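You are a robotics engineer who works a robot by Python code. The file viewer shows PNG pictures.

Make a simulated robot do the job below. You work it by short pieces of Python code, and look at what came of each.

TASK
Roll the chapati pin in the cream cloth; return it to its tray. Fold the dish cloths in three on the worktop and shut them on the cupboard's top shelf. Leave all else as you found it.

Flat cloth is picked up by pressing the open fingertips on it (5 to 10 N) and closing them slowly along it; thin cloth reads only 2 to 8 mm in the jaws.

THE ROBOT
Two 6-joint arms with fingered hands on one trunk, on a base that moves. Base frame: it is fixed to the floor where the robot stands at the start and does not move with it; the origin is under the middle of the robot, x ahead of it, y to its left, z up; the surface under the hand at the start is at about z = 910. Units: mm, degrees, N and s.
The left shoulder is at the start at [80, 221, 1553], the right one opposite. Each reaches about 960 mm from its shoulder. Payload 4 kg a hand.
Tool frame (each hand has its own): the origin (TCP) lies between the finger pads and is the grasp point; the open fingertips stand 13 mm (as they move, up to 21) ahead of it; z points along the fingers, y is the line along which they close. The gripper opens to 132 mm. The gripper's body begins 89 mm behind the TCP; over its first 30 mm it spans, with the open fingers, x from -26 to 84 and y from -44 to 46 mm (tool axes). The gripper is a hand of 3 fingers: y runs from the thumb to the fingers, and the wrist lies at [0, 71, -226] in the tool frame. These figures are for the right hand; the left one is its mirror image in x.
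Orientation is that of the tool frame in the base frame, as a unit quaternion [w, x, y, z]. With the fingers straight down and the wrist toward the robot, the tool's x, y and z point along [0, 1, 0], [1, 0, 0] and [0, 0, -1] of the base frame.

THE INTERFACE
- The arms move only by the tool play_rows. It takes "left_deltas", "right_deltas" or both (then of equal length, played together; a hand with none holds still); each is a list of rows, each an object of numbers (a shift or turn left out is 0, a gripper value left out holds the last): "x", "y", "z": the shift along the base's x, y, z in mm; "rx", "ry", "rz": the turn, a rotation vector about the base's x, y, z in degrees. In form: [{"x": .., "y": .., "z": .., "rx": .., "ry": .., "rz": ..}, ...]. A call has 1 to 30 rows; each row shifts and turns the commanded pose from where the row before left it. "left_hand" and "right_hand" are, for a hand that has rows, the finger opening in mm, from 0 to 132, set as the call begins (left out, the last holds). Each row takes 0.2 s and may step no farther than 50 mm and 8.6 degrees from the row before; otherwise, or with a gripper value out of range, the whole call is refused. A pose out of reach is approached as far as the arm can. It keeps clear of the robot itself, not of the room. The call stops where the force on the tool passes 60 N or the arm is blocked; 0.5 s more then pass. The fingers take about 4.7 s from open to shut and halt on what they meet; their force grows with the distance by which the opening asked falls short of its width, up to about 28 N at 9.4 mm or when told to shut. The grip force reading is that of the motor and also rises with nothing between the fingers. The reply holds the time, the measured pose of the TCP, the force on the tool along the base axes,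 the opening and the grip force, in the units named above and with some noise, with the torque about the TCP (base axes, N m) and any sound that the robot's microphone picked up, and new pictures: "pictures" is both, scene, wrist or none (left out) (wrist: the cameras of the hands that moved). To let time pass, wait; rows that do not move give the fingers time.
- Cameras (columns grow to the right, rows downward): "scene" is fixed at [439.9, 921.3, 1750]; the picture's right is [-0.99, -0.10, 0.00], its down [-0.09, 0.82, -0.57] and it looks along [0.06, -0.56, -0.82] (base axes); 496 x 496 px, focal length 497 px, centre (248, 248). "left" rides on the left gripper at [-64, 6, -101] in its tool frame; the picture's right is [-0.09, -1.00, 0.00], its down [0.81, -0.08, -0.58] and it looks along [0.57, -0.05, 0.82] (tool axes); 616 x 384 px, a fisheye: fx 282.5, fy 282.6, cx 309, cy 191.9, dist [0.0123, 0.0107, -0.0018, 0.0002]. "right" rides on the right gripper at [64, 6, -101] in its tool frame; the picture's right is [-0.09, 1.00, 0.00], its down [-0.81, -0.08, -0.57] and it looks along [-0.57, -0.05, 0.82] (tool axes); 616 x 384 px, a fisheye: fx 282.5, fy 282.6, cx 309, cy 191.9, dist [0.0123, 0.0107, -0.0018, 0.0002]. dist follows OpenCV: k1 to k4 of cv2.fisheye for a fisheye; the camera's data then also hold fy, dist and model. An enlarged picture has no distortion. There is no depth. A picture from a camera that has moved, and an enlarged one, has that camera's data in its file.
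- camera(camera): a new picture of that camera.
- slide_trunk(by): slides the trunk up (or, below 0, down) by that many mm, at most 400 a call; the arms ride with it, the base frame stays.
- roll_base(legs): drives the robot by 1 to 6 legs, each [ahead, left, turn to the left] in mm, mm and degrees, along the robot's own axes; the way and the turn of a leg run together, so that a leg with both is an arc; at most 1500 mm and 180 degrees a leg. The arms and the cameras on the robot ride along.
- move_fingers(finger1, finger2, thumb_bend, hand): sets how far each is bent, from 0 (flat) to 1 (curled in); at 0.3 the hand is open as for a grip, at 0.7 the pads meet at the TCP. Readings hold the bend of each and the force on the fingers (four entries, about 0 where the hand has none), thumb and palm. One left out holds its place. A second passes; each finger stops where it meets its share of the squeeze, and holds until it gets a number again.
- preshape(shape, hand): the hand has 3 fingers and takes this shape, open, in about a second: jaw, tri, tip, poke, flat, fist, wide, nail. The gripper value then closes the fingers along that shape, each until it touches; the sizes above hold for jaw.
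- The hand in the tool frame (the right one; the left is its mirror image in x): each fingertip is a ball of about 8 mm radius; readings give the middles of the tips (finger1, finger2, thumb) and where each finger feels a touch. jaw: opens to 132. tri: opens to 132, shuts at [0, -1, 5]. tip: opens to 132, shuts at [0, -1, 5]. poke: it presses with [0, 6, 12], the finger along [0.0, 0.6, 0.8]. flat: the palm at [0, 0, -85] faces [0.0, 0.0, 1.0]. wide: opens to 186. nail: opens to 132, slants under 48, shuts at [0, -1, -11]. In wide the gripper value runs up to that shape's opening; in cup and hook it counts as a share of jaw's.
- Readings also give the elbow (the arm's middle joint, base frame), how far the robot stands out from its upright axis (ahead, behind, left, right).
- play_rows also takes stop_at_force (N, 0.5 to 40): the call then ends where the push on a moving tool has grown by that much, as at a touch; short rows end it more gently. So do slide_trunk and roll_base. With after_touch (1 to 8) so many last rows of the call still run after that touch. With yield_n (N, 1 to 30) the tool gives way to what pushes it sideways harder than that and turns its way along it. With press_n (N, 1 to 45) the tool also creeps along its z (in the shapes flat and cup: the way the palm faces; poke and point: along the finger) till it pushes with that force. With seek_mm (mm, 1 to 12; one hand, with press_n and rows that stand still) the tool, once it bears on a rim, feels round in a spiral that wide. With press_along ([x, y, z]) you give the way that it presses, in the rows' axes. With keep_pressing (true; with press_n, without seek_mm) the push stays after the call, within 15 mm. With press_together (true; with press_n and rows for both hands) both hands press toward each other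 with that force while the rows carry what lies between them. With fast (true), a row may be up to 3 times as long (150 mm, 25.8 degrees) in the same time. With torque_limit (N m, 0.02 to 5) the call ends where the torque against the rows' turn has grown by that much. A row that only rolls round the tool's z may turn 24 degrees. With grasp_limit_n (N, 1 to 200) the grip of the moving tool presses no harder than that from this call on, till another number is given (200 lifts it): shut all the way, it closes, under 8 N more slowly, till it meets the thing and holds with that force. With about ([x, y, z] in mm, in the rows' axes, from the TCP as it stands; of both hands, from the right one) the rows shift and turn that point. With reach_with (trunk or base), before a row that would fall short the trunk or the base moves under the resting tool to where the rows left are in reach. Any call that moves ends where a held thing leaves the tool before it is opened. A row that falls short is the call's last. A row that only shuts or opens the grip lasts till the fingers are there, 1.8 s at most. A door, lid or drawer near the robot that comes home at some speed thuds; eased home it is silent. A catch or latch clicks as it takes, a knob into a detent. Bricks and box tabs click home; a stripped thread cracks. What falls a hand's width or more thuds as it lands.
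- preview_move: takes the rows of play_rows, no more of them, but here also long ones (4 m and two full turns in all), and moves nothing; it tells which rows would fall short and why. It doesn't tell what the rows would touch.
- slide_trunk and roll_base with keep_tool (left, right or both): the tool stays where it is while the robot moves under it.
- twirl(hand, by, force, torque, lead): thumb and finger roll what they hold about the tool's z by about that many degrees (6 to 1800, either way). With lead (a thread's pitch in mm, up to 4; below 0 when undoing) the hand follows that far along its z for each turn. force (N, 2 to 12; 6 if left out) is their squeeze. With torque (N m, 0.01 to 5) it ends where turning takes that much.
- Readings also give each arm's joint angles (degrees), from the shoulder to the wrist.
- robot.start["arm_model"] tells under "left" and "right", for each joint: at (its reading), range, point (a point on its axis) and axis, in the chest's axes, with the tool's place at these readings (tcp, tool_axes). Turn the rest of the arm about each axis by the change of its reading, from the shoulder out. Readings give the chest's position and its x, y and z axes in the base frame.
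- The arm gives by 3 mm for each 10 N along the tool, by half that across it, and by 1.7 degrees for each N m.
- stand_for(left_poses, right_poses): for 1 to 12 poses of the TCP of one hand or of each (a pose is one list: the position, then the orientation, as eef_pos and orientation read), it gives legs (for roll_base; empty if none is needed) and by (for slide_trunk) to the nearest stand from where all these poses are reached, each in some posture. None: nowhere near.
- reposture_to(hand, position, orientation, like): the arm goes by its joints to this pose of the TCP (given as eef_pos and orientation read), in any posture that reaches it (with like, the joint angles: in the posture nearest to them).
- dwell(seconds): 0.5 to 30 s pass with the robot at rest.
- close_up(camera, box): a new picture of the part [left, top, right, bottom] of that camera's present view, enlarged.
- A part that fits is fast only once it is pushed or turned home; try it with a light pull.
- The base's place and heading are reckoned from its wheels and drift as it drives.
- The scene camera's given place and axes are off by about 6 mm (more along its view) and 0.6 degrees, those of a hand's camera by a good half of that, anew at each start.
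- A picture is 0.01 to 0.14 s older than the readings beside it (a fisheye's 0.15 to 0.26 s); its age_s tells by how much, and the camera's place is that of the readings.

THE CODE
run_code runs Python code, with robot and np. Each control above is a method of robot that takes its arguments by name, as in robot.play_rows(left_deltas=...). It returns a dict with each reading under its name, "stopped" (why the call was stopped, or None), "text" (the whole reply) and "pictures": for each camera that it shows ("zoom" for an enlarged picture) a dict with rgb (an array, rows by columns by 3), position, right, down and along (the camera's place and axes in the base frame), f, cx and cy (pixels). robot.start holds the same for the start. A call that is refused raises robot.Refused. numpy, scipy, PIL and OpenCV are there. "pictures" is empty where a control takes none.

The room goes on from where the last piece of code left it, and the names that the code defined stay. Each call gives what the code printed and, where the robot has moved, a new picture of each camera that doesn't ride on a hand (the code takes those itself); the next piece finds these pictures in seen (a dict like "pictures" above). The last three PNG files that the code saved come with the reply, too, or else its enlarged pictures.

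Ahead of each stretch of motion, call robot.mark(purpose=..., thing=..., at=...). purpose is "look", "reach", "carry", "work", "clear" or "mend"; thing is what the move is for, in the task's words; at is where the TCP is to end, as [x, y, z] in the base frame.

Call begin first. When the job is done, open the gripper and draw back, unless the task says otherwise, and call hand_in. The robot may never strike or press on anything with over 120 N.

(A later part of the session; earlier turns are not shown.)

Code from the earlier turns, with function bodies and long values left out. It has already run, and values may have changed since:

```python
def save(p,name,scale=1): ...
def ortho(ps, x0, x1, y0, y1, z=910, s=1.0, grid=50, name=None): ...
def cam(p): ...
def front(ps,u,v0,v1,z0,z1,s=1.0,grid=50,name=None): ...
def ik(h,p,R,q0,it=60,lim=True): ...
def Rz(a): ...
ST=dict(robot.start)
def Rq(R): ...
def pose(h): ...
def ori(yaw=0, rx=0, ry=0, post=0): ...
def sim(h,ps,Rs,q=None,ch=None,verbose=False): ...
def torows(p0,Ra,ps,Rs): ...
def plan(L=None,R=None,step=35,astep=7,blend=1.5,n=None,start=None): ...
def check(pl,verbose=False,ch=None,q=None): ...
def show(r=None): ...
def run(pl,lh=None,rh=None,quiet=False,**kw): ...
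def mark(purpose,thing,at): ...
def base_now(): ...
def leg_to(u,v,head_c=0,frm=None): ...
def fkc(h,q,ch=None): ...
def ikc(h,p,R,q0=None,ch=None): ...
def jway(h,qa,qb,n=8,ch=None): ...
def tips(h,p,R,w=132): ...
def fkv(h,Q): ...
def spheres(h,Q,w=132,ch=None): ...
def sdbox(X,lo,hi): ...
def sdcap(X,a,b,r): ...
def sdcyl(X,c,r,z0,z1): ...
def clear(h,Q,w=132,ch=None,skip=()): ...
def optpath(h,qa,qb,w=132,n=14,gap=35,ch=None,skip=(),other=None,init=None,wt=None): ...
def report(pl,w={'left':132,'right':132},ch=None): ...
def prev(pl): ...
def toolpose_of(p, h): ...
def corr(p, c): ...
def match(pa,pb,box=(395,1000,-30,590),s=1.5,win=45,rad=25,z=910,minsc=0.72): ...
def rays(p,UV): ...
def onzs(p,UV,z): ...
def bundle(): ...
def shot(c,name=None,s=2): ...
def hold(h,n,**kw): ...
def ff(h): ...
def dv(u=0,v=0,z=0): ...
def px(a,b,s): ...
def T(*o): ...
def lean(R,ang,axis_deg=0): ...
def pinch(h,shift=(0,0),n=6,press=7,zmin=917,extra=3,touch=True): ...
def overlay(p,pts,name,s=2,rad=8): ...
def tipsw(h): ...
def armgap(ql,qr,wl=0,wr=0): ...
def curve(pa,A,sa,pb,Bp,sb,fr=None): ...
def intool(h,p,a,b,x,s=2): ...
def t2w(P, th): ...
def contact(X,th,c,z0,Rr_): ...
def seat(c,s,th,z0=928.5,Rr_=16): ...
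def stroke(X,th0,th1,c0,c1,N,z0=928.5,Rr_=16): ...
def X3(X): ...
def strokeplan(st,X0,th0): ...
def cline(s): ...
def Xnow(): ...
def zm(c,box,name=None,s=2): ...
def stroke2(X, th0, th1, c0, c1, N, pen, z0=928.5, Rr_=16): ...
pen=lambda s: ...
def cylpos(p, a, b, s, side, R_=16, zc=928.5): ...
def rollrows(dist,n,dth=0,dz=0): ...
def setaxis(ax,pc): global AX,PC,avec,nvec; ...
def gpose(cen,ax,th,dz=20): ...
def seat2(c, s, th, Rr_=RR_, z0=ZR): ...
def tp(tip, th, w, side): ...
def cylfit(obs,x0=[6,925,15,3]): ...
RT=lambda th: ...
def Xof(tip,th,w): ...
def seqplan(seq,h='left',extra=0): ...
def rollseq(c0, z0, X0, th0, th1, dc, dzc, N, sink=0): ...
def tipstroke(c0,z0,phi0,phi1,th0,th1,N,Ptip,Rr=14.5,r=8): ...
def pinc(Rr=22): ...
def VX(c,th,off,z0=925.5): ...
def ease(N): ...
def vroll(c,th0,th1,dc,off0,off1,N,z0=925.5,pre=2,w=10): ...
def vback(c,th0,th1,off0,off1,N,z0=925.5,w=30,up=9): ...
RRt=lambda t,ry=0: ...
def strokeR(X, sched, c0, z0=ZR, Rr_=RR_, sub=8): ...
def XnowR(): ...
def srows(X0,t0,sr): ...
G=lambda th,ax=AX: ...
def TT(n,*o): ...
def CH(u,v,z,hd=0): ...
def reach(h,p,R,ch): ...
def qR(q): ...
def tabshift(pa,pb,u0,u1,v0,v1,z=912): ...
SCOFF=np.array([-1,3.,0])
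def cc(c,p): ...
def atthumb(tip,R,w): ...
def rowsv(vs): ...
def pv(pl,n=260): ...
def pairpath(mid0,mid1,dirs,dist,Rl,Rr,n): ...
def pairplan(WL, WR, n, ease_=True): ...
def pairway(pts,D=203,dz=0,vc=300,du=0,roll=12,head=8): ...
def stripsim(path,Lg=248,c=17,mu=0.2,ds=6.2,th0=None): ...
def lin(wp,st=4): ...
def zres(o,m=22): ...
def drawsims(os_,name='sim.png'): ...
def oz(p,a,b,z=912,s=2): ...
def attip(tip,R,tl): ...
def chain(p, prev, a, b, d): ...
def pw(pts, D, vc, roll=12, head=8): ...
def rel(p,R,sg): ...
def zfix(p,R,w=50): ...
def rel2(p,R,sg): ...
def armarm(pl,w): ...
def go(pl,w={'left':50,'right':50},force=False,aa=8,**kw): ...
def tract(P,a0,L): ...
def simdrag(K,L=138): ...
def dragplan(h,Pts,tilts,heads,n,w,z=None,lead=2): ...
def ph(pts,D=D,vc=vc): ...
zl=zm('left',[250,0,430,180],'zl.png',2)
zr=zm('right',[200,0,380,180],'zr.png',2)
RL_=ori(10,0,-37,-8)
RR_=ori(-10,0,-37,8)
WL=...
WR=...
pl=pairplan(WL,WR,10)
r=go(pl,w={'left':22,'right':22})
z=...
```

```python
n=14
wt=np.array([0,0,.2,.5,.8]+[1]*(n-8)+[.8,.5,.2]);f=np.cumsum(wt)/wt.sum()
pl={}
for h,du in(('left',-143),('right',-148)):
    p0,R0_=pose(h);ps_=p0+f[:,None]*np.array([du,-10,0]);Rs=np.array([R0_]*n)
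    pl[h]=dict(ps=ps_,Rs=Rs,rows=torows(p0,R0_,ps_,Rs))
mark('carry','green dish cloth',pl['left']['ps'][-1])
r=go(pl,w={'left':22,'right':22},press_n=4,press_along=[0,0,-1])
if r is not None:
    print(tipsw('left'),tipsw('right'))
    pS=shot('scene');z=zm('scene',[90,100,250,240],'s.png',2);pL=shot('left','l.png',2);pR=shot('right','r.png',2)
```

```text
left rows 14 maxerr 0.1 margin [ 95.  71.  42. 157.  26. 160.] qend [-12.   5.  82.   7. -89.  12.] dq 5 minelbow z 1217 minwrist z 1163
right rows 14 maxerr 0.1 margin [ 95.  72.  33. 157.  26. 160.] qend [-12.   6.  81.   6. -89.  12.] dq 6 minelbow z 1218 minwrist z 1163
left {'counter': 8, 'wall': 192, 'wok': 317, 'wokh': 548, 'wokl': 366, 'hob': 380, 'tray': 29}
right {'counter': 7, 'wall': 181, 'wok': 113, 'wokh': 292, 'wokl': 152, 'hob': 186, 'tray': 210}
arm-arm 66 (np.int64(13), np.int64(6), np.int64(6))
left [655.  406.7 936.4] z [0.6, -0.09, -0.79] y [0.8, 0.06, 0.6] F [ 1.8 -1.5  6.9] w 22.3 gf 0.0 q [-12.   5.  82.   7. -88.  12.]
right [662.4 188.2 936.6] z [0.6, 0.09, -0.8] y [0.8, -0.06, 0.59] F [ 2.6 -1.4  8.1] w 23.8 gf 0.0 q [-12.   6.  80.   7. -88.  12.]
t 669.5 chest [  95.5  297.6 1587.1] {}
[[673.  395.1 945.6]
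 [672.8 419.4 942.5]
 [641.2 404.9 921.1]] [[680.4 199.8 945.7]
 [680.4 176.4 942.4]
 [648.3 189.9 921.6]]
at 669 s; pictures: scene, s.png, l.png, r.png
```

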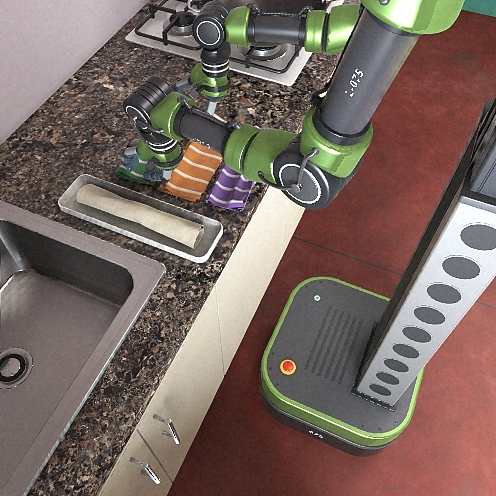

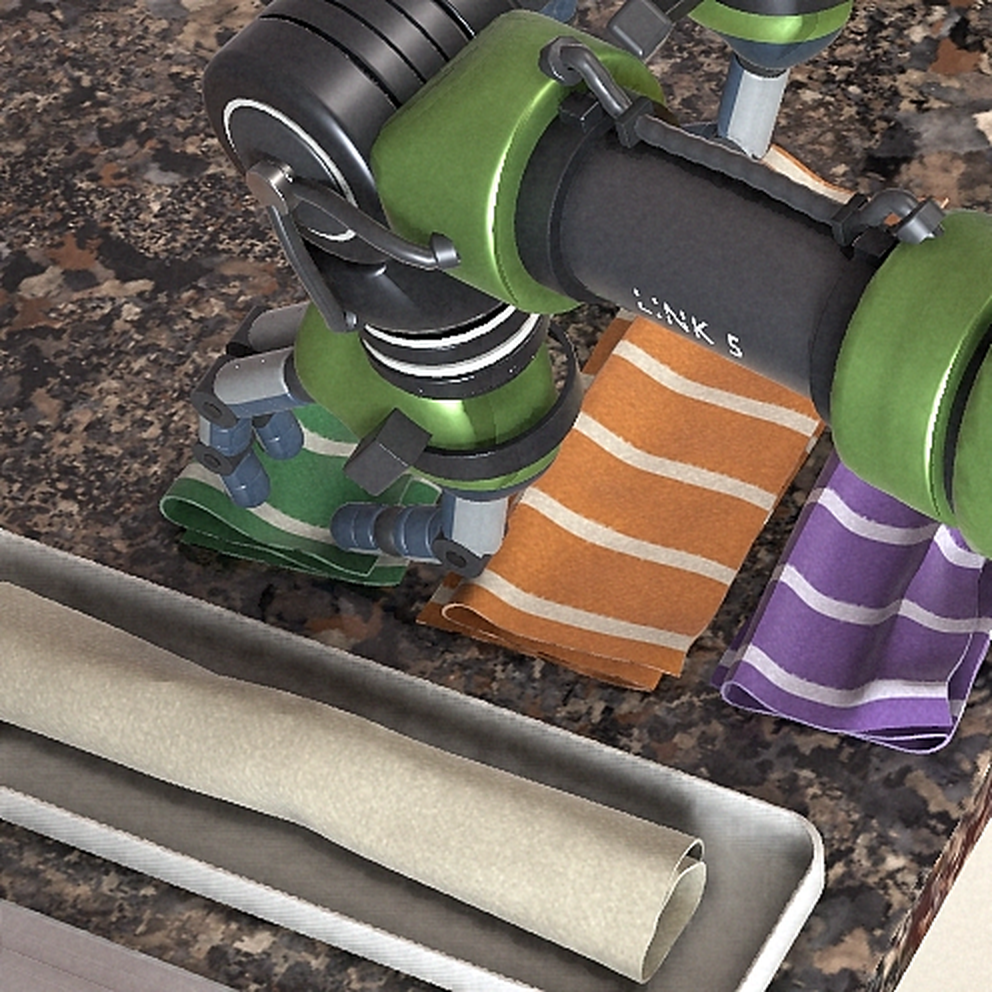

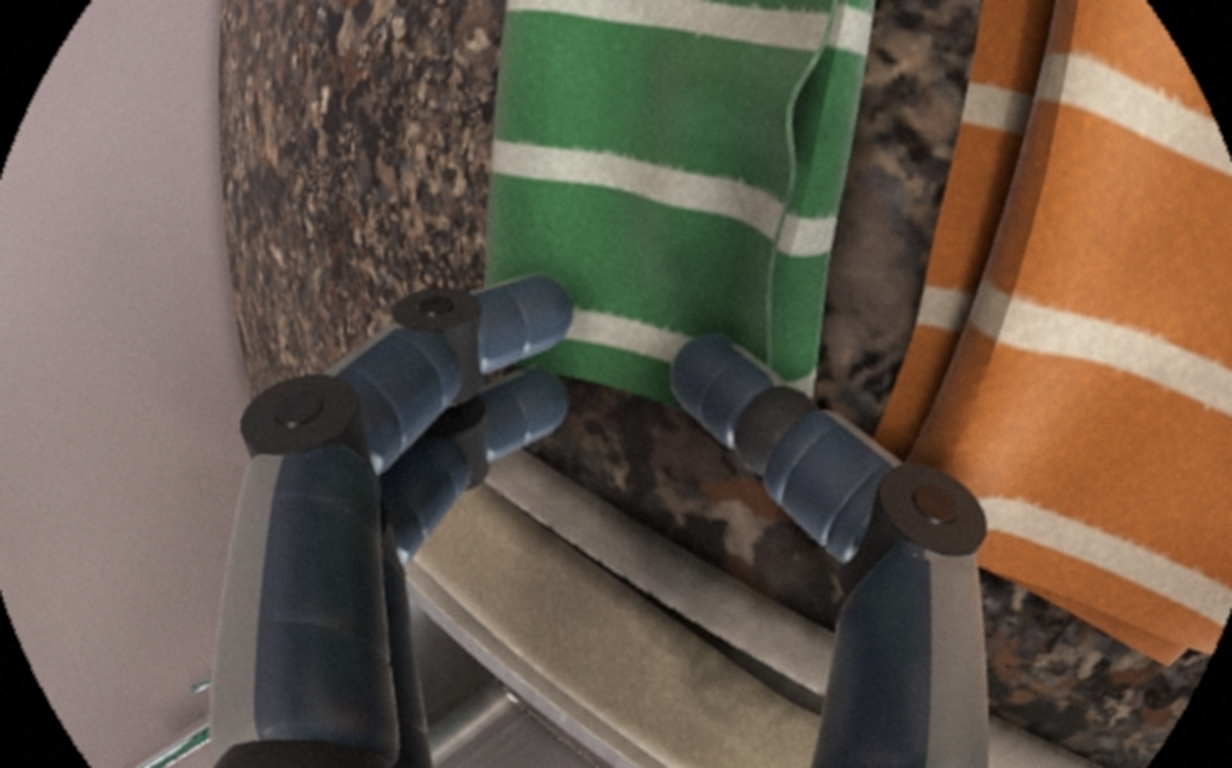

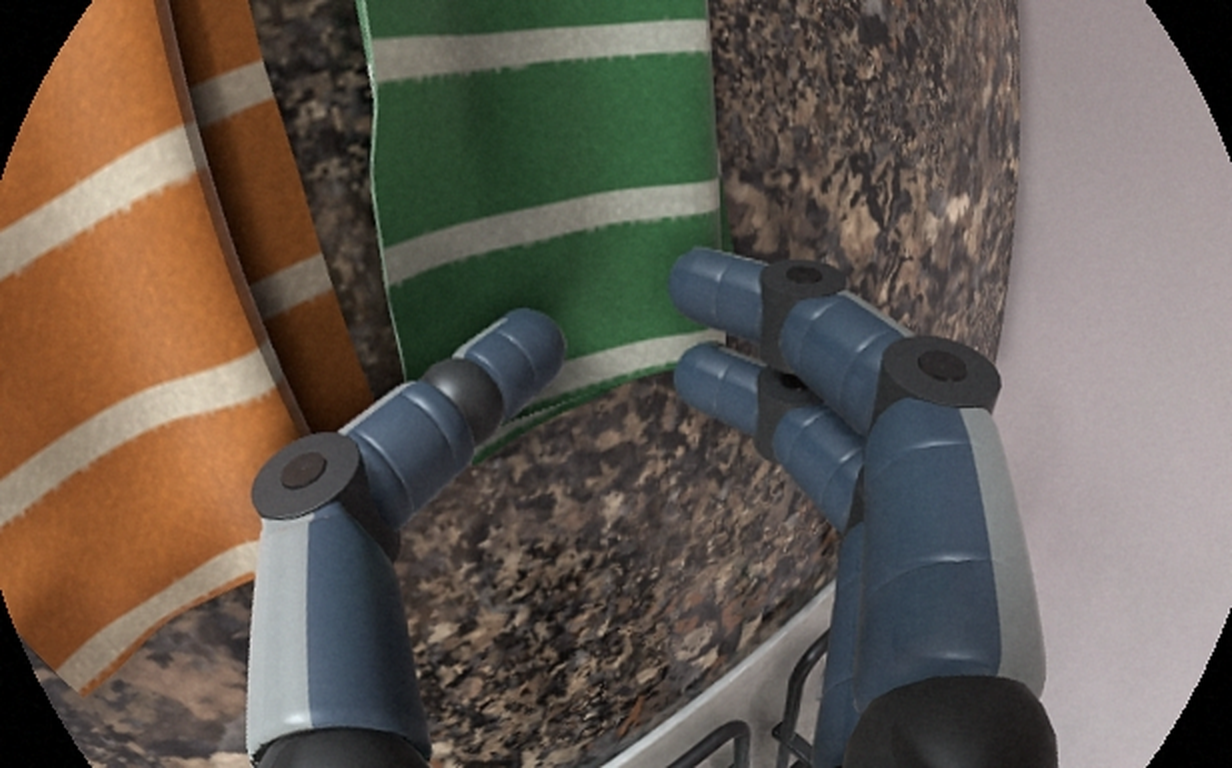

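```python
z1=zm('scene',[250,90,370,210],'z1.png',2)
z2=zm('scene',[170,150,330,420],'z2.png',2)
pS=shot('scene')
front([pS],440,-300,1100,0,950,s=0.9,grid=100,name='f.png')
print(pS['position'],SCOFF)
```

```text
[ 129.4 1011.6 1740.7] [-1.  3.  0.]
at 669 s; pictures: z1.png, z2.png, f.png
```

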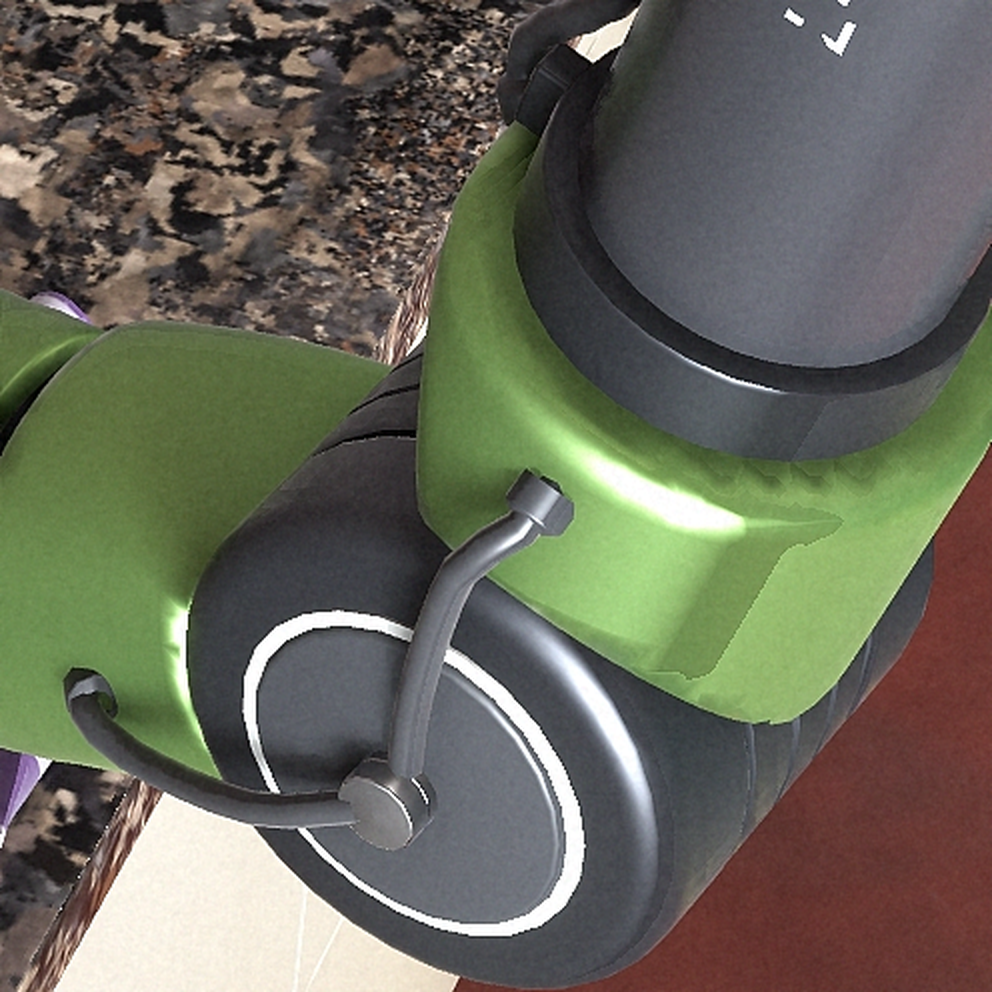

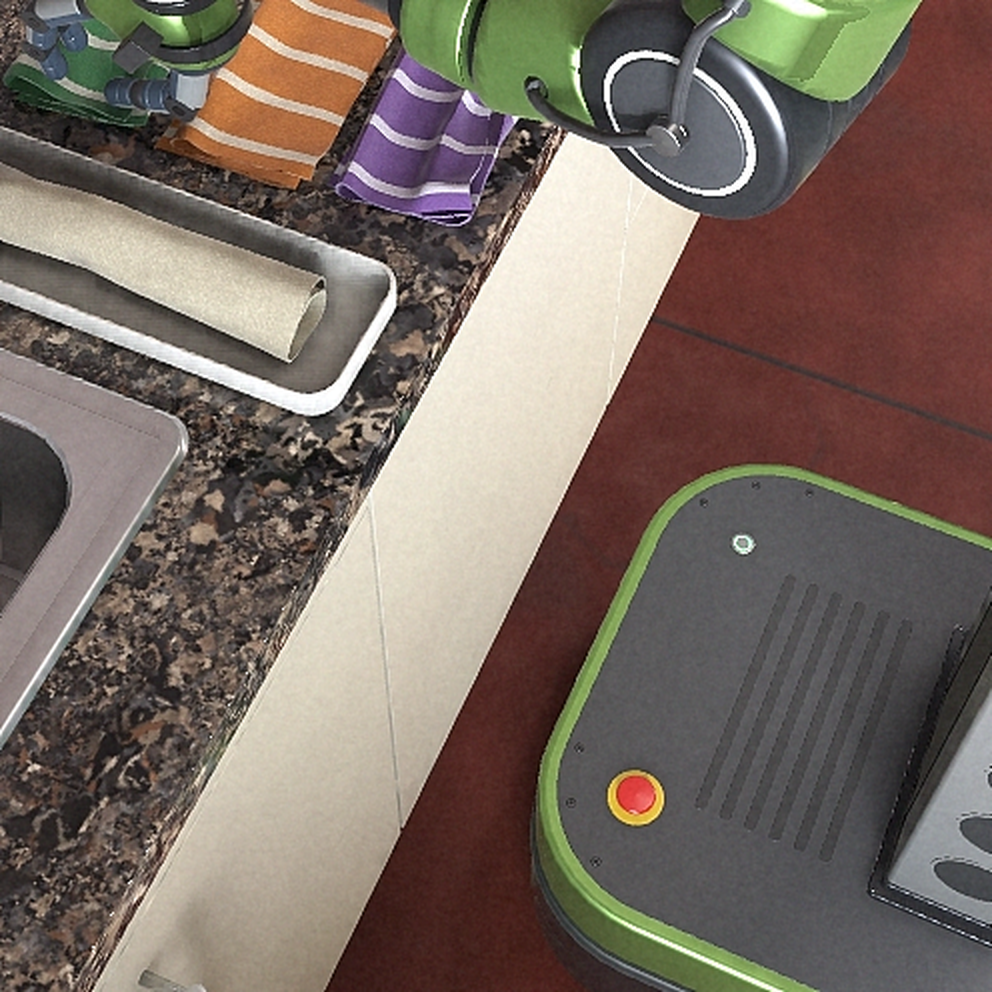

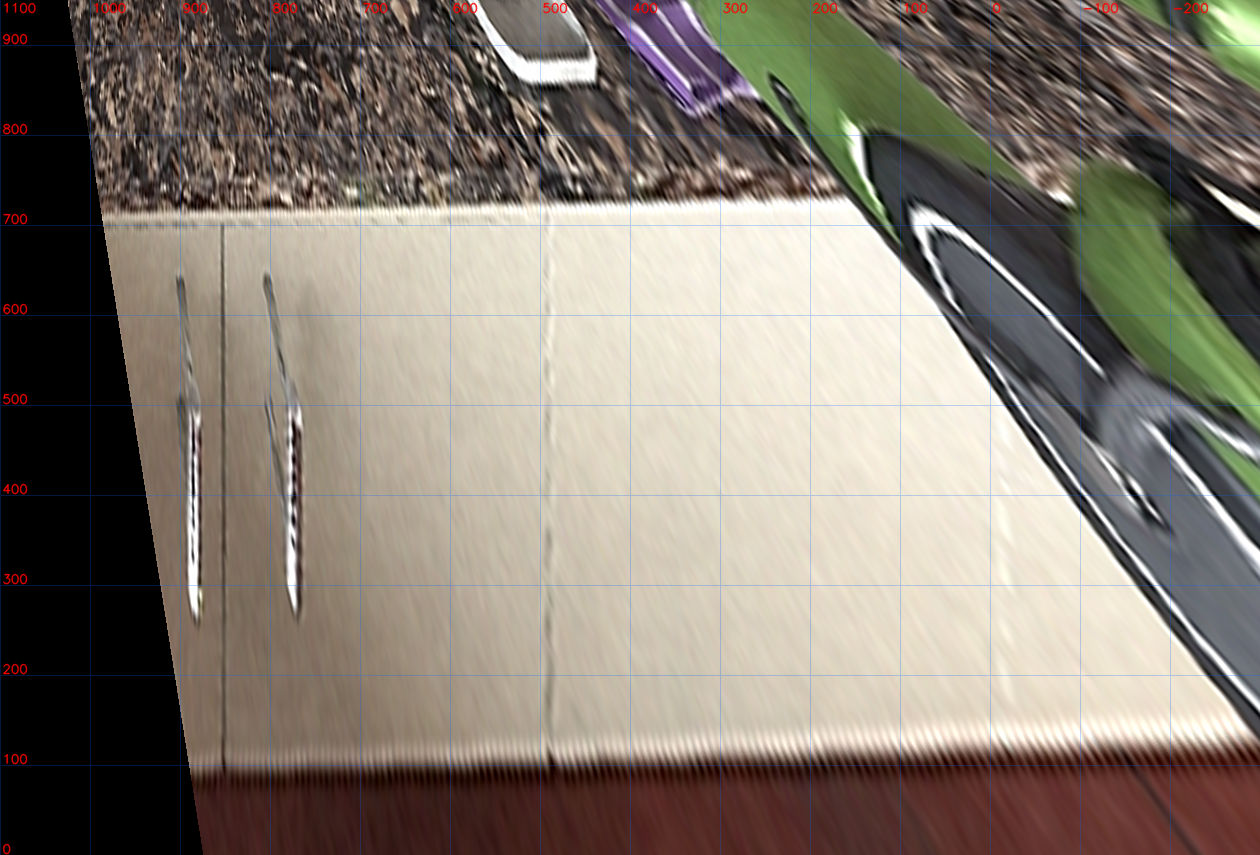

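```python
HG=np.array([440.,490.]);hb=np.array([-35.,-452.])
def hpos(th,z=760):
    return np.r_[HG+(Rz(-th)@np.r_[hb,0])[:2],z]
def arc(h,u0,v0,zc,yaw,tilt,hd0,hd1,thmax=95,z=760,hdg=0,verbose=False):
    ch=CH(u0,v0,zc,hdg);ths=np.linspace(0,thmax,16)
    Rs=[ori(yaw,0,-tilt,hd0+(hd1-hd0)*t/thmax) for t in ths];ps=[hpos(t,z)+R[:,2]*8 for t,R in zip(ths,Rs)]
    best=None
    for q0 in reach(h,ps[0],Rs[0],ch):
        s=sim(h,ps,Rs,q=q0,ch=ch)
        if s['err'].max()<1:
            sc=s['marg'].min()
            if verbose: print(np.round(s['q'][::3]),np.round(s['marg']))
            if best is None or sc>best[0]: best=(sc,q0,s)
    return best
import time;t0=time.time()
for (u0,v0) in[(-300,0),(-380,200),(-200,-130)]:
  for zc in(1287,1437):
    for yaw in(90,-90):
      for tilt in(60,80):
        b=arc('left',u0,v0,zc,yaw,tilt,-15,-40)
        print(u0,v0,zc,yaw,tilt,None if b is None else (round(b[0]),b[1],np.round(b[2]['q'][-1])))
print(time.time()-t0)
```

```text
-300 0 1287 90 60 None
-300 0 1287 90 80 None
-300 0 1287 -90 60 None
-300 0 1287 -90 80 None
-300 0 1437 90 60 None
-300 0 1437 90 80 None
-300 0 1437 -90 60 None
-300 0 1437 -90 80 None
-380 200 1287 90 60 None
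-380 200 1287 90 80 None
-380 200 1287 -90 60 None
-380 200 1287 -90 80 None
-380 200 1437 90 60 None
-380 200 1437 90 80 None
-380 200 1437 -90 60 None
-380 200 1437 -90 80 None
-200 -130 1287 90 60 None
-200 -130 1287 90 80 None
-200 -130 1287 -90 60 None
-200 -130 1287 -90 80 None
-200 -130 1437 90 60 None
-200 -130 1437 90 80 None
-200 -130 1437 -90 60 None
-200 -130 1437 -90 80 None
3.650498628616333
at 669 s; pictures: none, as the robot has not moved
```

```python
def scan(h,u0,v0,zc,yaw,tilt,hd0,hd1,z=760):
    ch=CH(u0,v0,zc);print('--',h,u0,v0,zc,yaw,tilt,hd0,hd1)
    for t in(0,30,60,90):
        R=ori(yaw,0,-tilt,hd0+(hd1-hd0)*t/90);p=hpos(t,z)+R[:,2]*8
        print(t,np.round(p),'wr',np.round(p+R@[0,71,-226]),[list(q.astype(int)) for q in reach(h,p,R,ch)])
for zc in(1137,1287):
  for yaw in(90,-90):
    for tilt in(60,85):
        scan('left',-300,0,zc,yaw,tilt,-10,-35)
```

```text
-- left -300 0 1137 90 60 -10 -35
0 [412.  37. 756.] wr [231. 141. 869.] [[np.int64(-10), np.int64(14), np.int64(96), np.int64(48), np.int64(-61), np.int64(62)], [np.int64(-10), np.int64(14), np.int64(96), np.int64(-132), np.int64(61), np.int64(-118)]]
30 [190. 114. 756.] wr [ 27. 243. 869.] [[np.int64(5), np.int64(-18), np.int64(131), np.int64(60), np.int64(-80), np.int64(51)], [np.int64(5), np.int64(-18), np.int64(131), np.int64(-120), np.int64(80), np.int64(-129)]]
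60 [ 37. 291. 756.] wr [-106.  442.  869.] []
90 [ -6. 521. 756.] wr [-126.  691.  869.] []
-- left -300 0 1137 90 85 -10 -35
0 [413.  37. 759.] wr [203. 146. 779.] [[np.int64(-10), np.int64(8), np.int64(89), np.int64(76), np.int64(-42), np.int64(19)], [np.int64(-10), np.int64(8), np.int64(89), np.int64(-104), np.int64(42), np.int64(-161)]]
30 [191. 114. 759.] wr [ -0. 252. 779.] [[np.int64(8), np.int64(-24), np.int64(120), np.int64(83), np.int64(-67), np.int64(12)], [np.int64(8), np.int64(-24), np.int64(120), np.int64(-97), np.int64(67), np.int64(-168)]]
60 [ 38. 291. 759.] wr [-131.  455.  779.] []
90 [ -5. 520. 759.] wr [-149.  708.  779.] []
-- left -300 0 1137 -90 60 -10 -35
0 [412.  37. 756.] wr [207.   1. 869.] [[np.int64(-27), np.int64(17), np.int64(92), np.int64(-58), np.int64(-73), np.int64(-51)], [np.int64(-27), np.int64(17), np.int64(92), np.int64(122), np.int64(73), np.int64(129)]]
30 [190. 114. 756.] wr [-18. 108. 869.] [[np.int64(-28), np.int64(-21), np.int64(133), np.int64(-53), np.int64(-69), np.int64(-57)], [np.int64(-28), np.int64(-21), np.int64(133), np.int64(127), np.int64(69), np.int64(123)]]
60 [ 37. 291. 756.] wr [-170.  316.  869.] [[np.int64(61), np.int64(-44), np.int64(145), np.int64(51), np.int64(-54), np.int64(-166)], [np.int64(61), np.int64(-44), np.int64(145), np.int64(-129), np.int64(54), np.int64(14)]]
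90 [ -6. 521. 756.] wr [-207.  575.  869.] [[np.int64(87), np.int64(-1), np.int64(116), np.int64(-115), np.int64(89), np.int64(7)]]
-- left -300 0 1137 -90 85 -10 -35
0 [413.  37. 759.] wr [179.   6. 779.] [[np.int64(-28), np.int64(11), np.int64(85), np.int64(-81), np.int64(-59), np.int64(-13)], [np.int64(-28), np.int64(11), np.int64(85), np.int64(99), np.int64(59), np.int64(167)]]
30 [191. 114. 759.] wr [-45. 117. 779.] [[np.int64(-30), np.int64(-27), np.int64(122), np.int64(-81), np.int64(-52), np.int64(-13)], [np.int64(-30), np.int64(-27), np.int64(122), np.int64(99), np.int64(52), np.int64(167)]]
60 [ 38. 291. 759.] wr [-195.  328.  779.] [[np.int64(75), np.int64(-43), np.int64(129), np.int64(-93), np.int64(62), np.int64(-5)]]
90 [ -5. 520. 759.] wr [-231.  591.  779.] [[np.int64(91), np.int64(-1), np.int64(100), np.int64(-95), np.int64(87), np.int64(6)]]
-- left -300 0 1287 90 60 -10 -35
0 [412.  37. 756.] wr [231. 141. 869.] [[np.int64(-10), np.int64(13), np.int64(72), np.int64(63), np.int64(-47), np.int64(37)], [np.int64(-10), np.int64(13), np.int64(72), np.int64(-117), np.int64(47), np.int64(-143)]]
30 [190. 114. 756.] wr [ 27. 243. 869.] [[np.int64(5), np.int64(-19), np.int64(107), np.int64(67), np.int64(-69), np.int64(27)], [np.int64(5), np.int64(-19), np.int64(107), np.int64(-113), np.int64(69), np.int64(-153)]]
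60 [ 37. 291. 756.] wr [-106.  442.  869.] []
90 [ -6. 521. 756.] wr [-126.  691.  869.] []
-- left -300 0 1287 90 85 -10 -35
0 [413.  37. 759.] wr [203. 146. 779.] [[np.int64(-10), np.int64(14), np.int64(56), np.int64(107), np.int64(-43), np.int64(-23)], [np.int64(-10), np.int64(14), np.int64(56), np.int64(-73), np.int64(43), np.int64(157)]]
30 [191. 114. 759.] wr [ -0. 252. 779.] [[np.int64(8), np.int64(-19), np.int64(91), np.int64(94), np.int64(-67), np.int64(-15)], [np.int64(8), np.int64(-19), np.int64(91), np.int64(-86), np.int64(67), np.int64(165)]]
60 [ 38. 291. 759.] wr [-131.  455.  779.] []
90 [ -5. 520. 759.] wr [-149.  708.  779.] []
-- left -300 0 1287 -90 60 -10 -35
0 [412.  37. 756.] wr [207.   1. 869.] [[np.int64(-27), np.int64(17), np.int64(67), np.int64(-67), np.int64(-61), np.int64(-27)], [np.int64(-27), np.int64(17), np.int64(67), np.int64(113), np.int64(61), np.int64(154)]]
30 [190. 114. 756.] wr [-18. 108. 869.] [[np.int64(-28), np.int64(-22), np.int64(109), np.int64(-65), np.int64(-56), np.int64(-32)], [np.int64(-28), np.int64(-22), np.int64(109), np.int64(115), np.int64(56), np.int64(148)]]
60 [ 37. 291. 756.] wr [-170.  316.  869.] [[np.int64(61), np.int64(-41), np.int64(118), np.int64(70), np.int64(-42), np.int64(166)], [np.int64(61), np.int64(-41), np.int64(118), np.int64(-110), np.int64(42), np.int64(-14)]]
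90 [ -6. 521. 756.] wr [-207.  575.  869.] [[np.int64(87), np.int64(-3), np.int64(93), np.int64(67), np.int64(-79), np.int64(163)], [np.int64(87), np.int64(-3), np.int64(93), np.int64(-113), np.int64(79), np.int64(-16)]]
-- left -300 0 1287 -90 85 -10 -35
0 [413.  37. 759.] wr [179.   6. 779.] [[np.int64(-28), np.int64(18), np.int64(49), np.int64(-99), np.int64(-59), np.int64(21)], [np.int64(-28), np.int64(18), np.int64(49), np.int64(81), np.int64(59), np.int64(-159)]]
30 [191. 114. 759.] wr [-45. 117. 779.] [[np.int64(-30), np.int64(-22), np.int64(93), np.int64(-100), np.int64(-52), np.int64(18)], [np.int64(-30), np.int64(-22), np.int64(93), np.int64(80), np.int64(52), np.int64(-162)]]
60 [ 38. 291. 759.] wr [-195.  328.  779.] [[np.int64(75), np.int64(-34), np.int64(100), np.int64(-81), np.int64(63), np.int64(-29)], [np.int64(75), np.int64(-35), np.int64(100), np.int64(99), np.int64(-63), np.int64(151)]]
90 [ -5. 520. 759.] wr [-231.  591.  779.] [[np.int64(91), np.int64(3), np.int64(70), np.int64(87), np.int64(-85), np.int64(160)], [np.int64(91), np.int64(3), np.int64(70), np.int64(-93), np.int64(85), np.int64(-20)]]
at 669 s; pictures: none, as the robot has not moved
```

```python
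def basegap(u0,v0,hd):
    # distance of the base outline from the hinge minus the door's width
    c=Rz(-hd)@np.array([HG[0]-u0,HG[1]-v0,0]);d=np.maximum(np.abs(c[:2])-[160,170],0)
    return np.linalg.norm(d)-130-505
import itertools
res=[];t0=time.time()
for (u0,v0,hdg) in[(-320,0,0),(-390,170,0),(-400,300,0),(-450,300,0),(-450,170,0),(-370,100,15),(-330,0,25),(-420,170,15),(-500,250,0)]:
  for zc in(1187,1287,1387):
    for tilt in(45,60,80):
      for hd0,hd1 in[(0,-35),(-20,-40)]:
        b=arc('left',u0,v0,zc,-90,tilt,hd0,hd1,z=720,hdg=hdg)
        if b is not None:
            dq=abs(np.diff(b[2]['q'],axis=0)).max();res.append((b[0],u0,v0,hdg,zc,tilt,hd0,hd1,round(basegap(u0,v0,hdg)),round(dq),b[1].astype(int).tolist(),b[2]['q'][-1].astype(int).tolist()))
for r_ in sorted(res,reverse=True)[:30]: print(round(r_[0]),*r_[1:])
print(time.time()-t0)
```

```text
31 -330 0 25 1187 80 -20 -40 110 33 [-44, 37, 33, -102, -40, 16] [46, 9, 75, -96, 71, -9]
23 -320 0 0 1287 60 0 -35 45 39 [-29, 29, 42, -73, -67, -8] [84, 4, 77, -111, 72, -22]
8 -320 0 0 1287 80 -20 -40 45 63 [-22, 22, 40, 71, 45, -154] [86, 15, 49, -95, 83, -30]
29.87739634513855
at 669 s; pictures: none, as the robot has not moved
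```

```python
def arc2(h,u0,v0,zc,yaw,tilts,hds,thmax=95,z=720,hdg=0,n=30):
    ch=CH(u0,v0,zc,hdg);ths=np.linspace(0,thmax,n);xs=np.linspace(0,thmax,len(hds));xt=np.linspace(0,thmax,len(tilts))
    Rs=[ori(yaw,0,-np.interp(t,xt,tilts),np.interp(t,xs,hds)) for t in ths];ps=[hpos(t,z)+R[:,2]*8 for t,R in zip(ths,Rs)]
    cp,cR=ch;q0,e=ik(h,cR.T@(ps[0]-cp),cR.T@Rs[0],[-20,20,80,-50,-70,-40] if yaw<0 else [0,20,80,50,-70,40],60)
    if e>1: return None
    s=sim(h,ps,Rs,q=q0,ch=ch)
    if s['err'].max()>1: return None
    s['dq']=abs(np.diff(s['q'],axis=0)).max();s['ps']=ps;s['Rs']=Rs
    return s
res=[];t0=time.time()
for (u0,v0,hdg) in[(-320,0,0),(-250,-60,20),(-300,0,20),(-360,100,15),(-200,-120,35),(-390,170,0)]:
  for zc in(1037,1137,1237):
    for tilt in(35,45,55):
      for hds in[(0,-35),(-25,-40),(-25,-30,-55)]:
        s=arc2('left',u0,v0,zc,-90,(tilt,tilt),hds,hdg=hdg)
        if s is not None:
            res.append((round(s['marg'].min()),round(s['dq']),u0,v0,hdg,zc,tilt,hds,round(basegap(u0,v0,hdg)),s['q'][0].astype(int).tolist(),s['q'][-1].astype(int).tolist()))
for r_ in sorted(res,key=lambda r:r[1]-r[0]*0.5)[:30]: print(*r_)
print(time.time()-t0)
```

```text
5 13 -360 100 15 1137 45 (-25, -40) 79 [-41, 48, 39, -51, -57, -54] [43, -5, 120, 40, -74, -167]
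0 11 -300 0 20 1137 35 (0, -35) 69 [-44, 46, 49, -50, -85, -52] [46, 3, 115, 34, -80, -171]
4 13 -390 170 0 1137 45 (-25, -40) 52 [-32, 49, 37, -53, -61, -49] [56, -15, 130, 40, -72, -166]
2 14 -360 100 15 1137 55 (-25, -40) 79 [-41, 42, 46, -56, -52, -45] [47, -6, 116, 52, -72, -169]
7 21 -360 100 15 1137 35 (-25, -40) 79 [-41, 59, 21, -49, -59, -57] [38, -4, 124, 29, -77, -165]
2 20 -390 170 0 1137 55 (-25, -40) 52 [-32, 43, 44, -59, -56, -40] [62, -16, 125, 52, -71, -170]
16.833529710769653
at 669 s; pictures: none, as the robot has not moved
```

```python
def doordist(X,th,W=500,t=18,z0=110,z1=870):
    # X (...,3); th scalar
    d=X[...,:2]-HG;c,s=np.cos(np.radians(th)),np.sin(np.radians(th))
    a=-d[...,0]*s-d[...,1]*c      # along the door from the hinge
    n=-d[...,0]*c+d[...,1]*s      # outward normal
    q=np.stack([np.abs(a-W/2)-W/2,np.abs(n+t/2)-t/2,np.abs(X[...,2]-(z0+z1)/2)-(z1-z0)/2],-1)
    return np.linalg.norm(np.maximum(q,0),axis=-1)+np.minimum(q.max(-1),0)
def topdist(X):
    q=np.stack([392-X[...,0],np.abs(X[...,2]-892)-20],-1)
    return np.linalg.norm(np.maximum(q,0),axis=-1)+np.minimum(q.max(-1),0)
def arc3(x,thmax=95,n=20,full=False):
    u0,v0,zc,z=x[:4];T_,H_,Y_=x[4:7],x[7:10],x[10:13];hdg=x[13]
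    ch=CH(u0,v0,zc,hdg);ths=np.linspace(0,thmax,n);xs=np.linspace(0,thmax,3)
    Rs=[ori(np.interp(t,xs,Y_),0,-np.interp(t,xs,T_),np.interp(t,xs,H_)) for t in ths];ps=[hpos(t,z)+R[:,2]*6 for t,R in zip(ths,Rs)]
    cp,cR=ch;q0,e=ik('left',cR.T@(ps[0]-cp),cR.T@Rs[0],[-30,40,50,-50,-60,-45],60)
    s=sim('left',ps,Rs,q=q0,ch=ch);dq=abs(np.diff(s['q'],axis=0)).max()
    X,r,_,_=spheres('left',s['q'],10,ch)
    cd=np.array([doordist(X[i],ths[i])-r for i in range(n)]);ct=(topdist(X)-r).min()
    cb=min((np.linalg.norm(X[i,5:8,:2]-hpos(ths[i])[:2],axis=-1)-r[5:8]-6).min() for i in range(n))
    ytilt=max(abs(np.degrees(np.arcsin(R[2,1]))) for R in Rs)
    mg=s['marg'].min();bg=basegap(u0,v0,hdg)
    cost=5*s['err'].max()+max(0,18-mg)*1.5+dq*0.7+3*max(0,8-cd.min())+2*max(0,25-ct)+2*max(0,10-cb)+max(0,30-bg)+max(0,ytilt-8)*1.2+0.1*abs(hdg)+0.15*max(0,70-min(T_))+2*max(0,abs(z-740)-30)+0.01*abs(u0+300)
    if full: return dict(cost=cost,mg=s['marg'],dq=dq,cd=cd.min(),ct=ct,cb=cb,ytilt=ytilt,bg=bg,q=s['q'],ps=ps,Rs=Rs)
    return cost
x=np.array([-360,100,1137,720,45,45,45,-25,-32,-40,-90,-90,-85,10.]);sg=np.array([20,30,30,10,5,5,5,6,6,5,5,5,5,5.])
rng=np.random.default_rng(0);c=arc3(x);t0=time.time();k=0
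while time.time()-t0<50:
    y=x+sg*rng.normal(size=14)*(rng.random(14)<0.35)*rng.choice([1,0.4]);cy=arc3(y);k+=1
    if cy<c: x,c=y,cy
print(k,np.round(x));o=arc3(x,full=True);print({k:np.round(v,1) for k,v in o.items() if k not in('q','ps','Rs')});print(np.round(o['q'][::2]))
xdoor=x.copy()
```

```text
1780 [-376.  -72.  952.  749.   86.   79.   86.  -46.  -78.  -40.  -84.  -84.  -89.    0.]
{'cost': np.float64(5.9), 'mg': array([26.1, 72.5, 20.4, 79.9, 19.7, 20.5]), 'dq': np.float64(7.2), 'cd': np.float64(8.6), 'ct': np.float64(84.9), 'cb': np.float64(55.1), 'ytilt': np.float64(6.2), 'bg': np.float64(129.7)}
[[   0.   25.   96.   10.  -39.  -96.]
 [   5.   17.  110.   24.  -48. -108.]
 [  12.   11.  120.   38.  -57. -118.]
 [  23.    7.  125.   52.  -69. -127.]
 [  35.    7.  127.   66.  -82. -134.]
 [  47.    9.  125.   76.  -93. -139.]
 [  60.    8.  124.   81.  -95. -140.]
 [  70.   11.  118.   84.  -95. -143.]
 [  77.   16.  110.   84.  -93. -146.]
 [  80.   22.  100.   83.  -87. -149.]]
at 669 s; pictures: none, as the robot has not moved
```

```python
def c4(x):
    H_=x[7:10]
    return arc3(x,thmax=93)+0.5*max(0,H_[2]-H_[1])+0.5*max(0,H_[1]-H_[0])+0.3*max(0,-H_[0]-25)+0.02*np.hypot(x[0]+100,x[1]-150)+0.012*(1300-x[2])+0.1*np.abs(np.diff(x[4:7])).sum()+0.1*np.abs(np.diff(x[10:13])).sum()
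x=np.array([-350,-50,980,745,80,80,80,-30,-50,-50,-88,-88,-88,0.]);c=c4(x);t0=time.time();k=0
while time.time()-t0<55:
    y=x+sg*rng.normal(size=14)*(rng.random(14)<0.35)*rng.choice([1,0.4,0.15]);cy=c4(y);k+=1
    if cy<c: x,c=y,cy
print(k,np.round(x));o=arc3(x,93,full=True);print({k:np.round(v,1) for k,v in o.items() if k not in('q','ps','Rs')});print(np.round(o['q'][::2]))
xdoor2=x.copy()
```

```text
2446 [-415.  -87.  988.  756.   80.   80.   80.  -25.  -49.  -50.  -82.  -82.  -82.   11.]
{'cost': np.float64(9.7), 'mg': array([47.3, 66.4, 18. , 89.5, 28.4, 18.5]), 'dq': np.float64(10.4), 'cd': np.float64(8.7), 'ct': np.float64(83.3), 'cb': np.float64(55.5), 'ytilt': np.float64(7.8), 'bg': np.float64(189.0)}
[[ -19.   34.   80.  -35.  -43.  -58.]
 [ -16.   23.   98.  -22.  -46.  -71.]
 [ -11.   13.  113.   -7.  -49.  -84.]
 [  -2.    6.  123.   10.  -51.  -98.]
 [  10.    1.  128.   31.  -57. -114.]
 [  25.    0.  129.   48.  -66. -127.]
 [  38.    3.  126.   59.  -74. -133.]
 [  48.    8.  119.   67.  -81. -138.]
 [  55.   17.  108.   71.  -85. -143.]
 [  59.   26.   92.   74.  -87. -150.]]
at 669 s; pictures: none, as the robot has not moved
```

```python
pS=shot('scene','s.png',2)
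ortho([pS],-1200,500,-1400,900,z=0,s=0.5,grid=200,name='o.png')
for nm,p in(('start scene',robot.start['pictures']['scene']),):
    pp=cc('scene',cam(p));ortho([pp],-1200,500,-1400,900,z=0,s=0.5,grid=200,name='o0.png')
```

```text
at 669 s; pictures: s.png, o.png, o0.png
```

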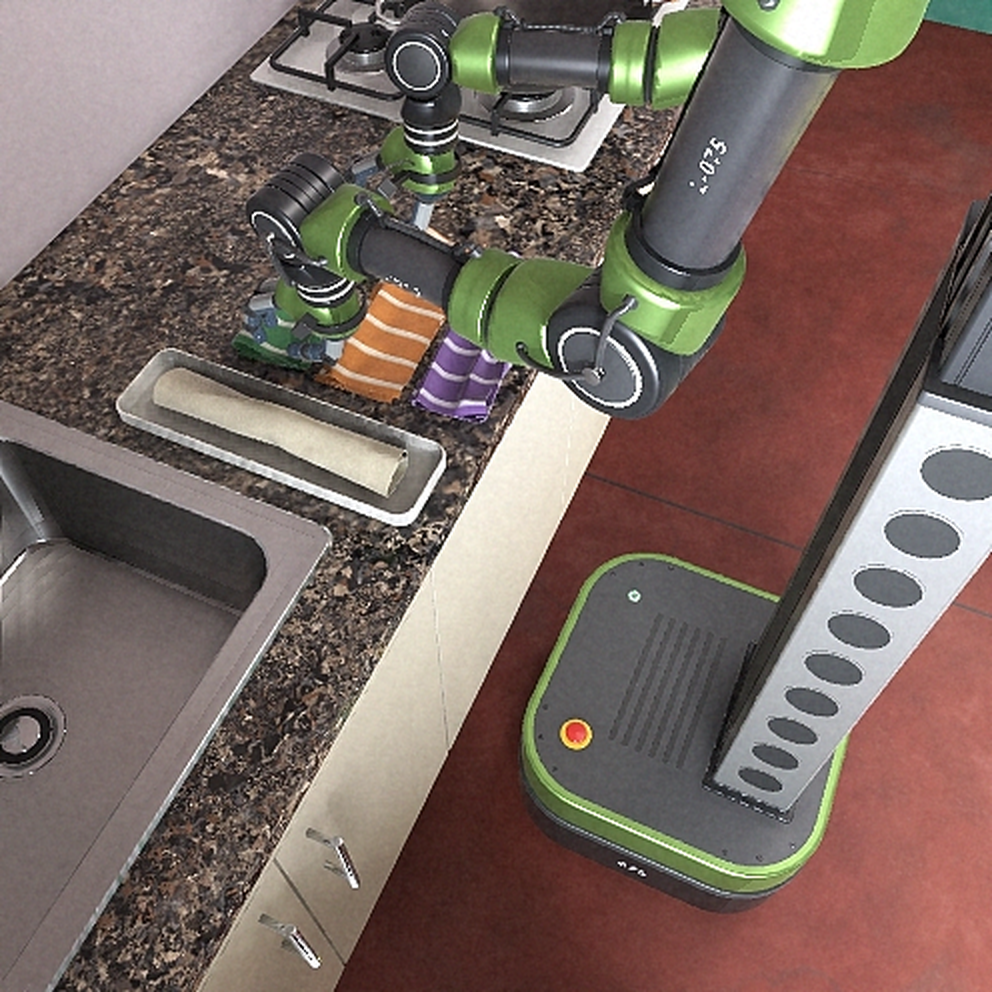

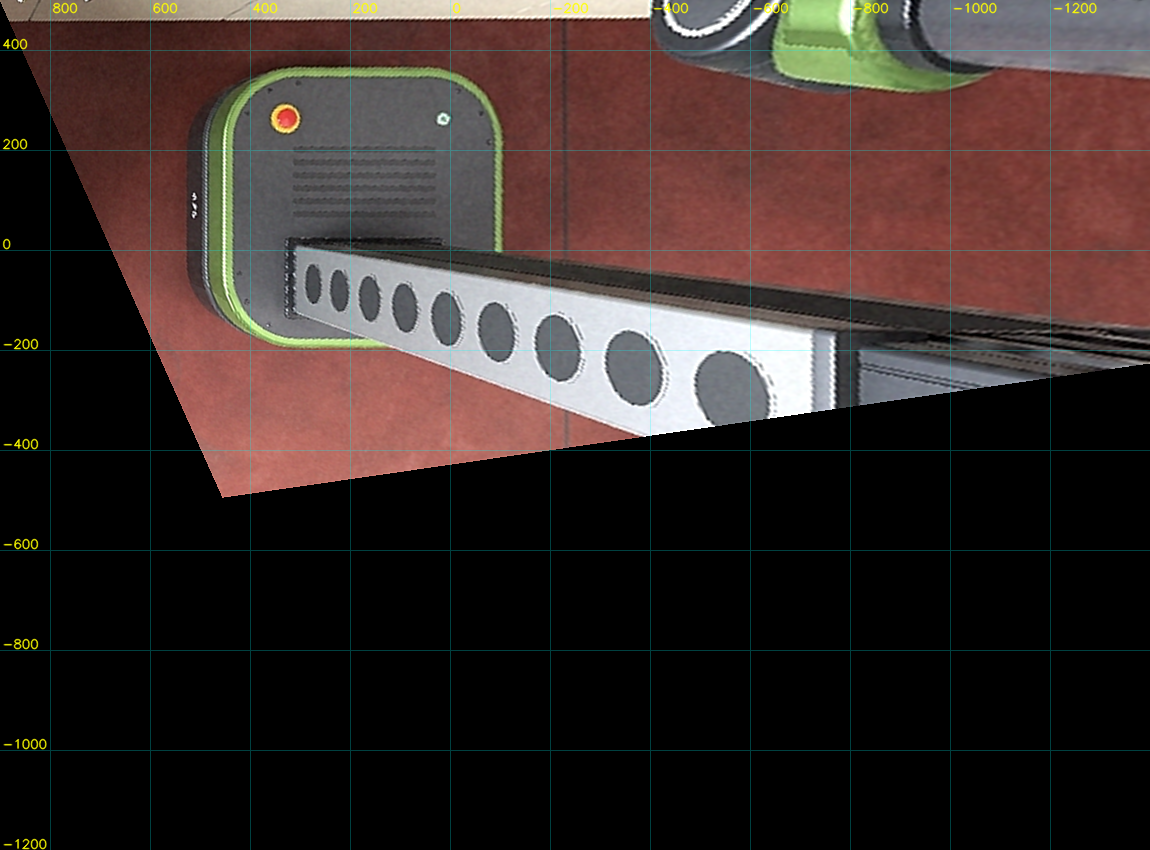

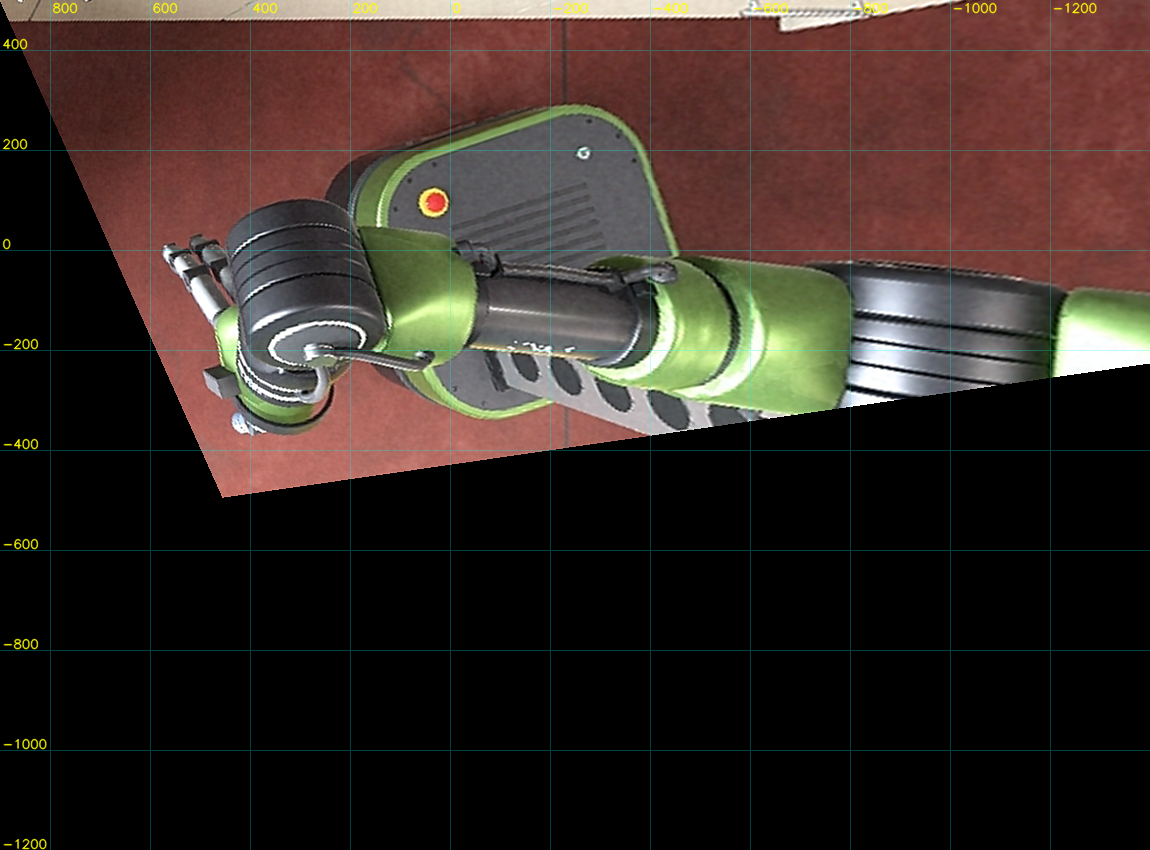

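```python
print(robot.start['pictures'].keys())
for c_ in('left','right'):
    if c_ in robot.start['pictures']:
        pp=cc(c_,cam(robot.start['pictures'][c_]));save(pp,'st_%s.png'%c_,2);print(c_,np.round(pp['position']))
        if c_=='left': ortho([pp],-1600,500,-1000,1600,z=0,s=0.4,grid=200,name='o.png')
```

```text
dict_keys(['scene', 'right', 'left'])
left [  38.  721. 1122.]
right [ 649.  150. 1126.]
at 669 s; pictures: st_left.png, o.png, st_right.png
```

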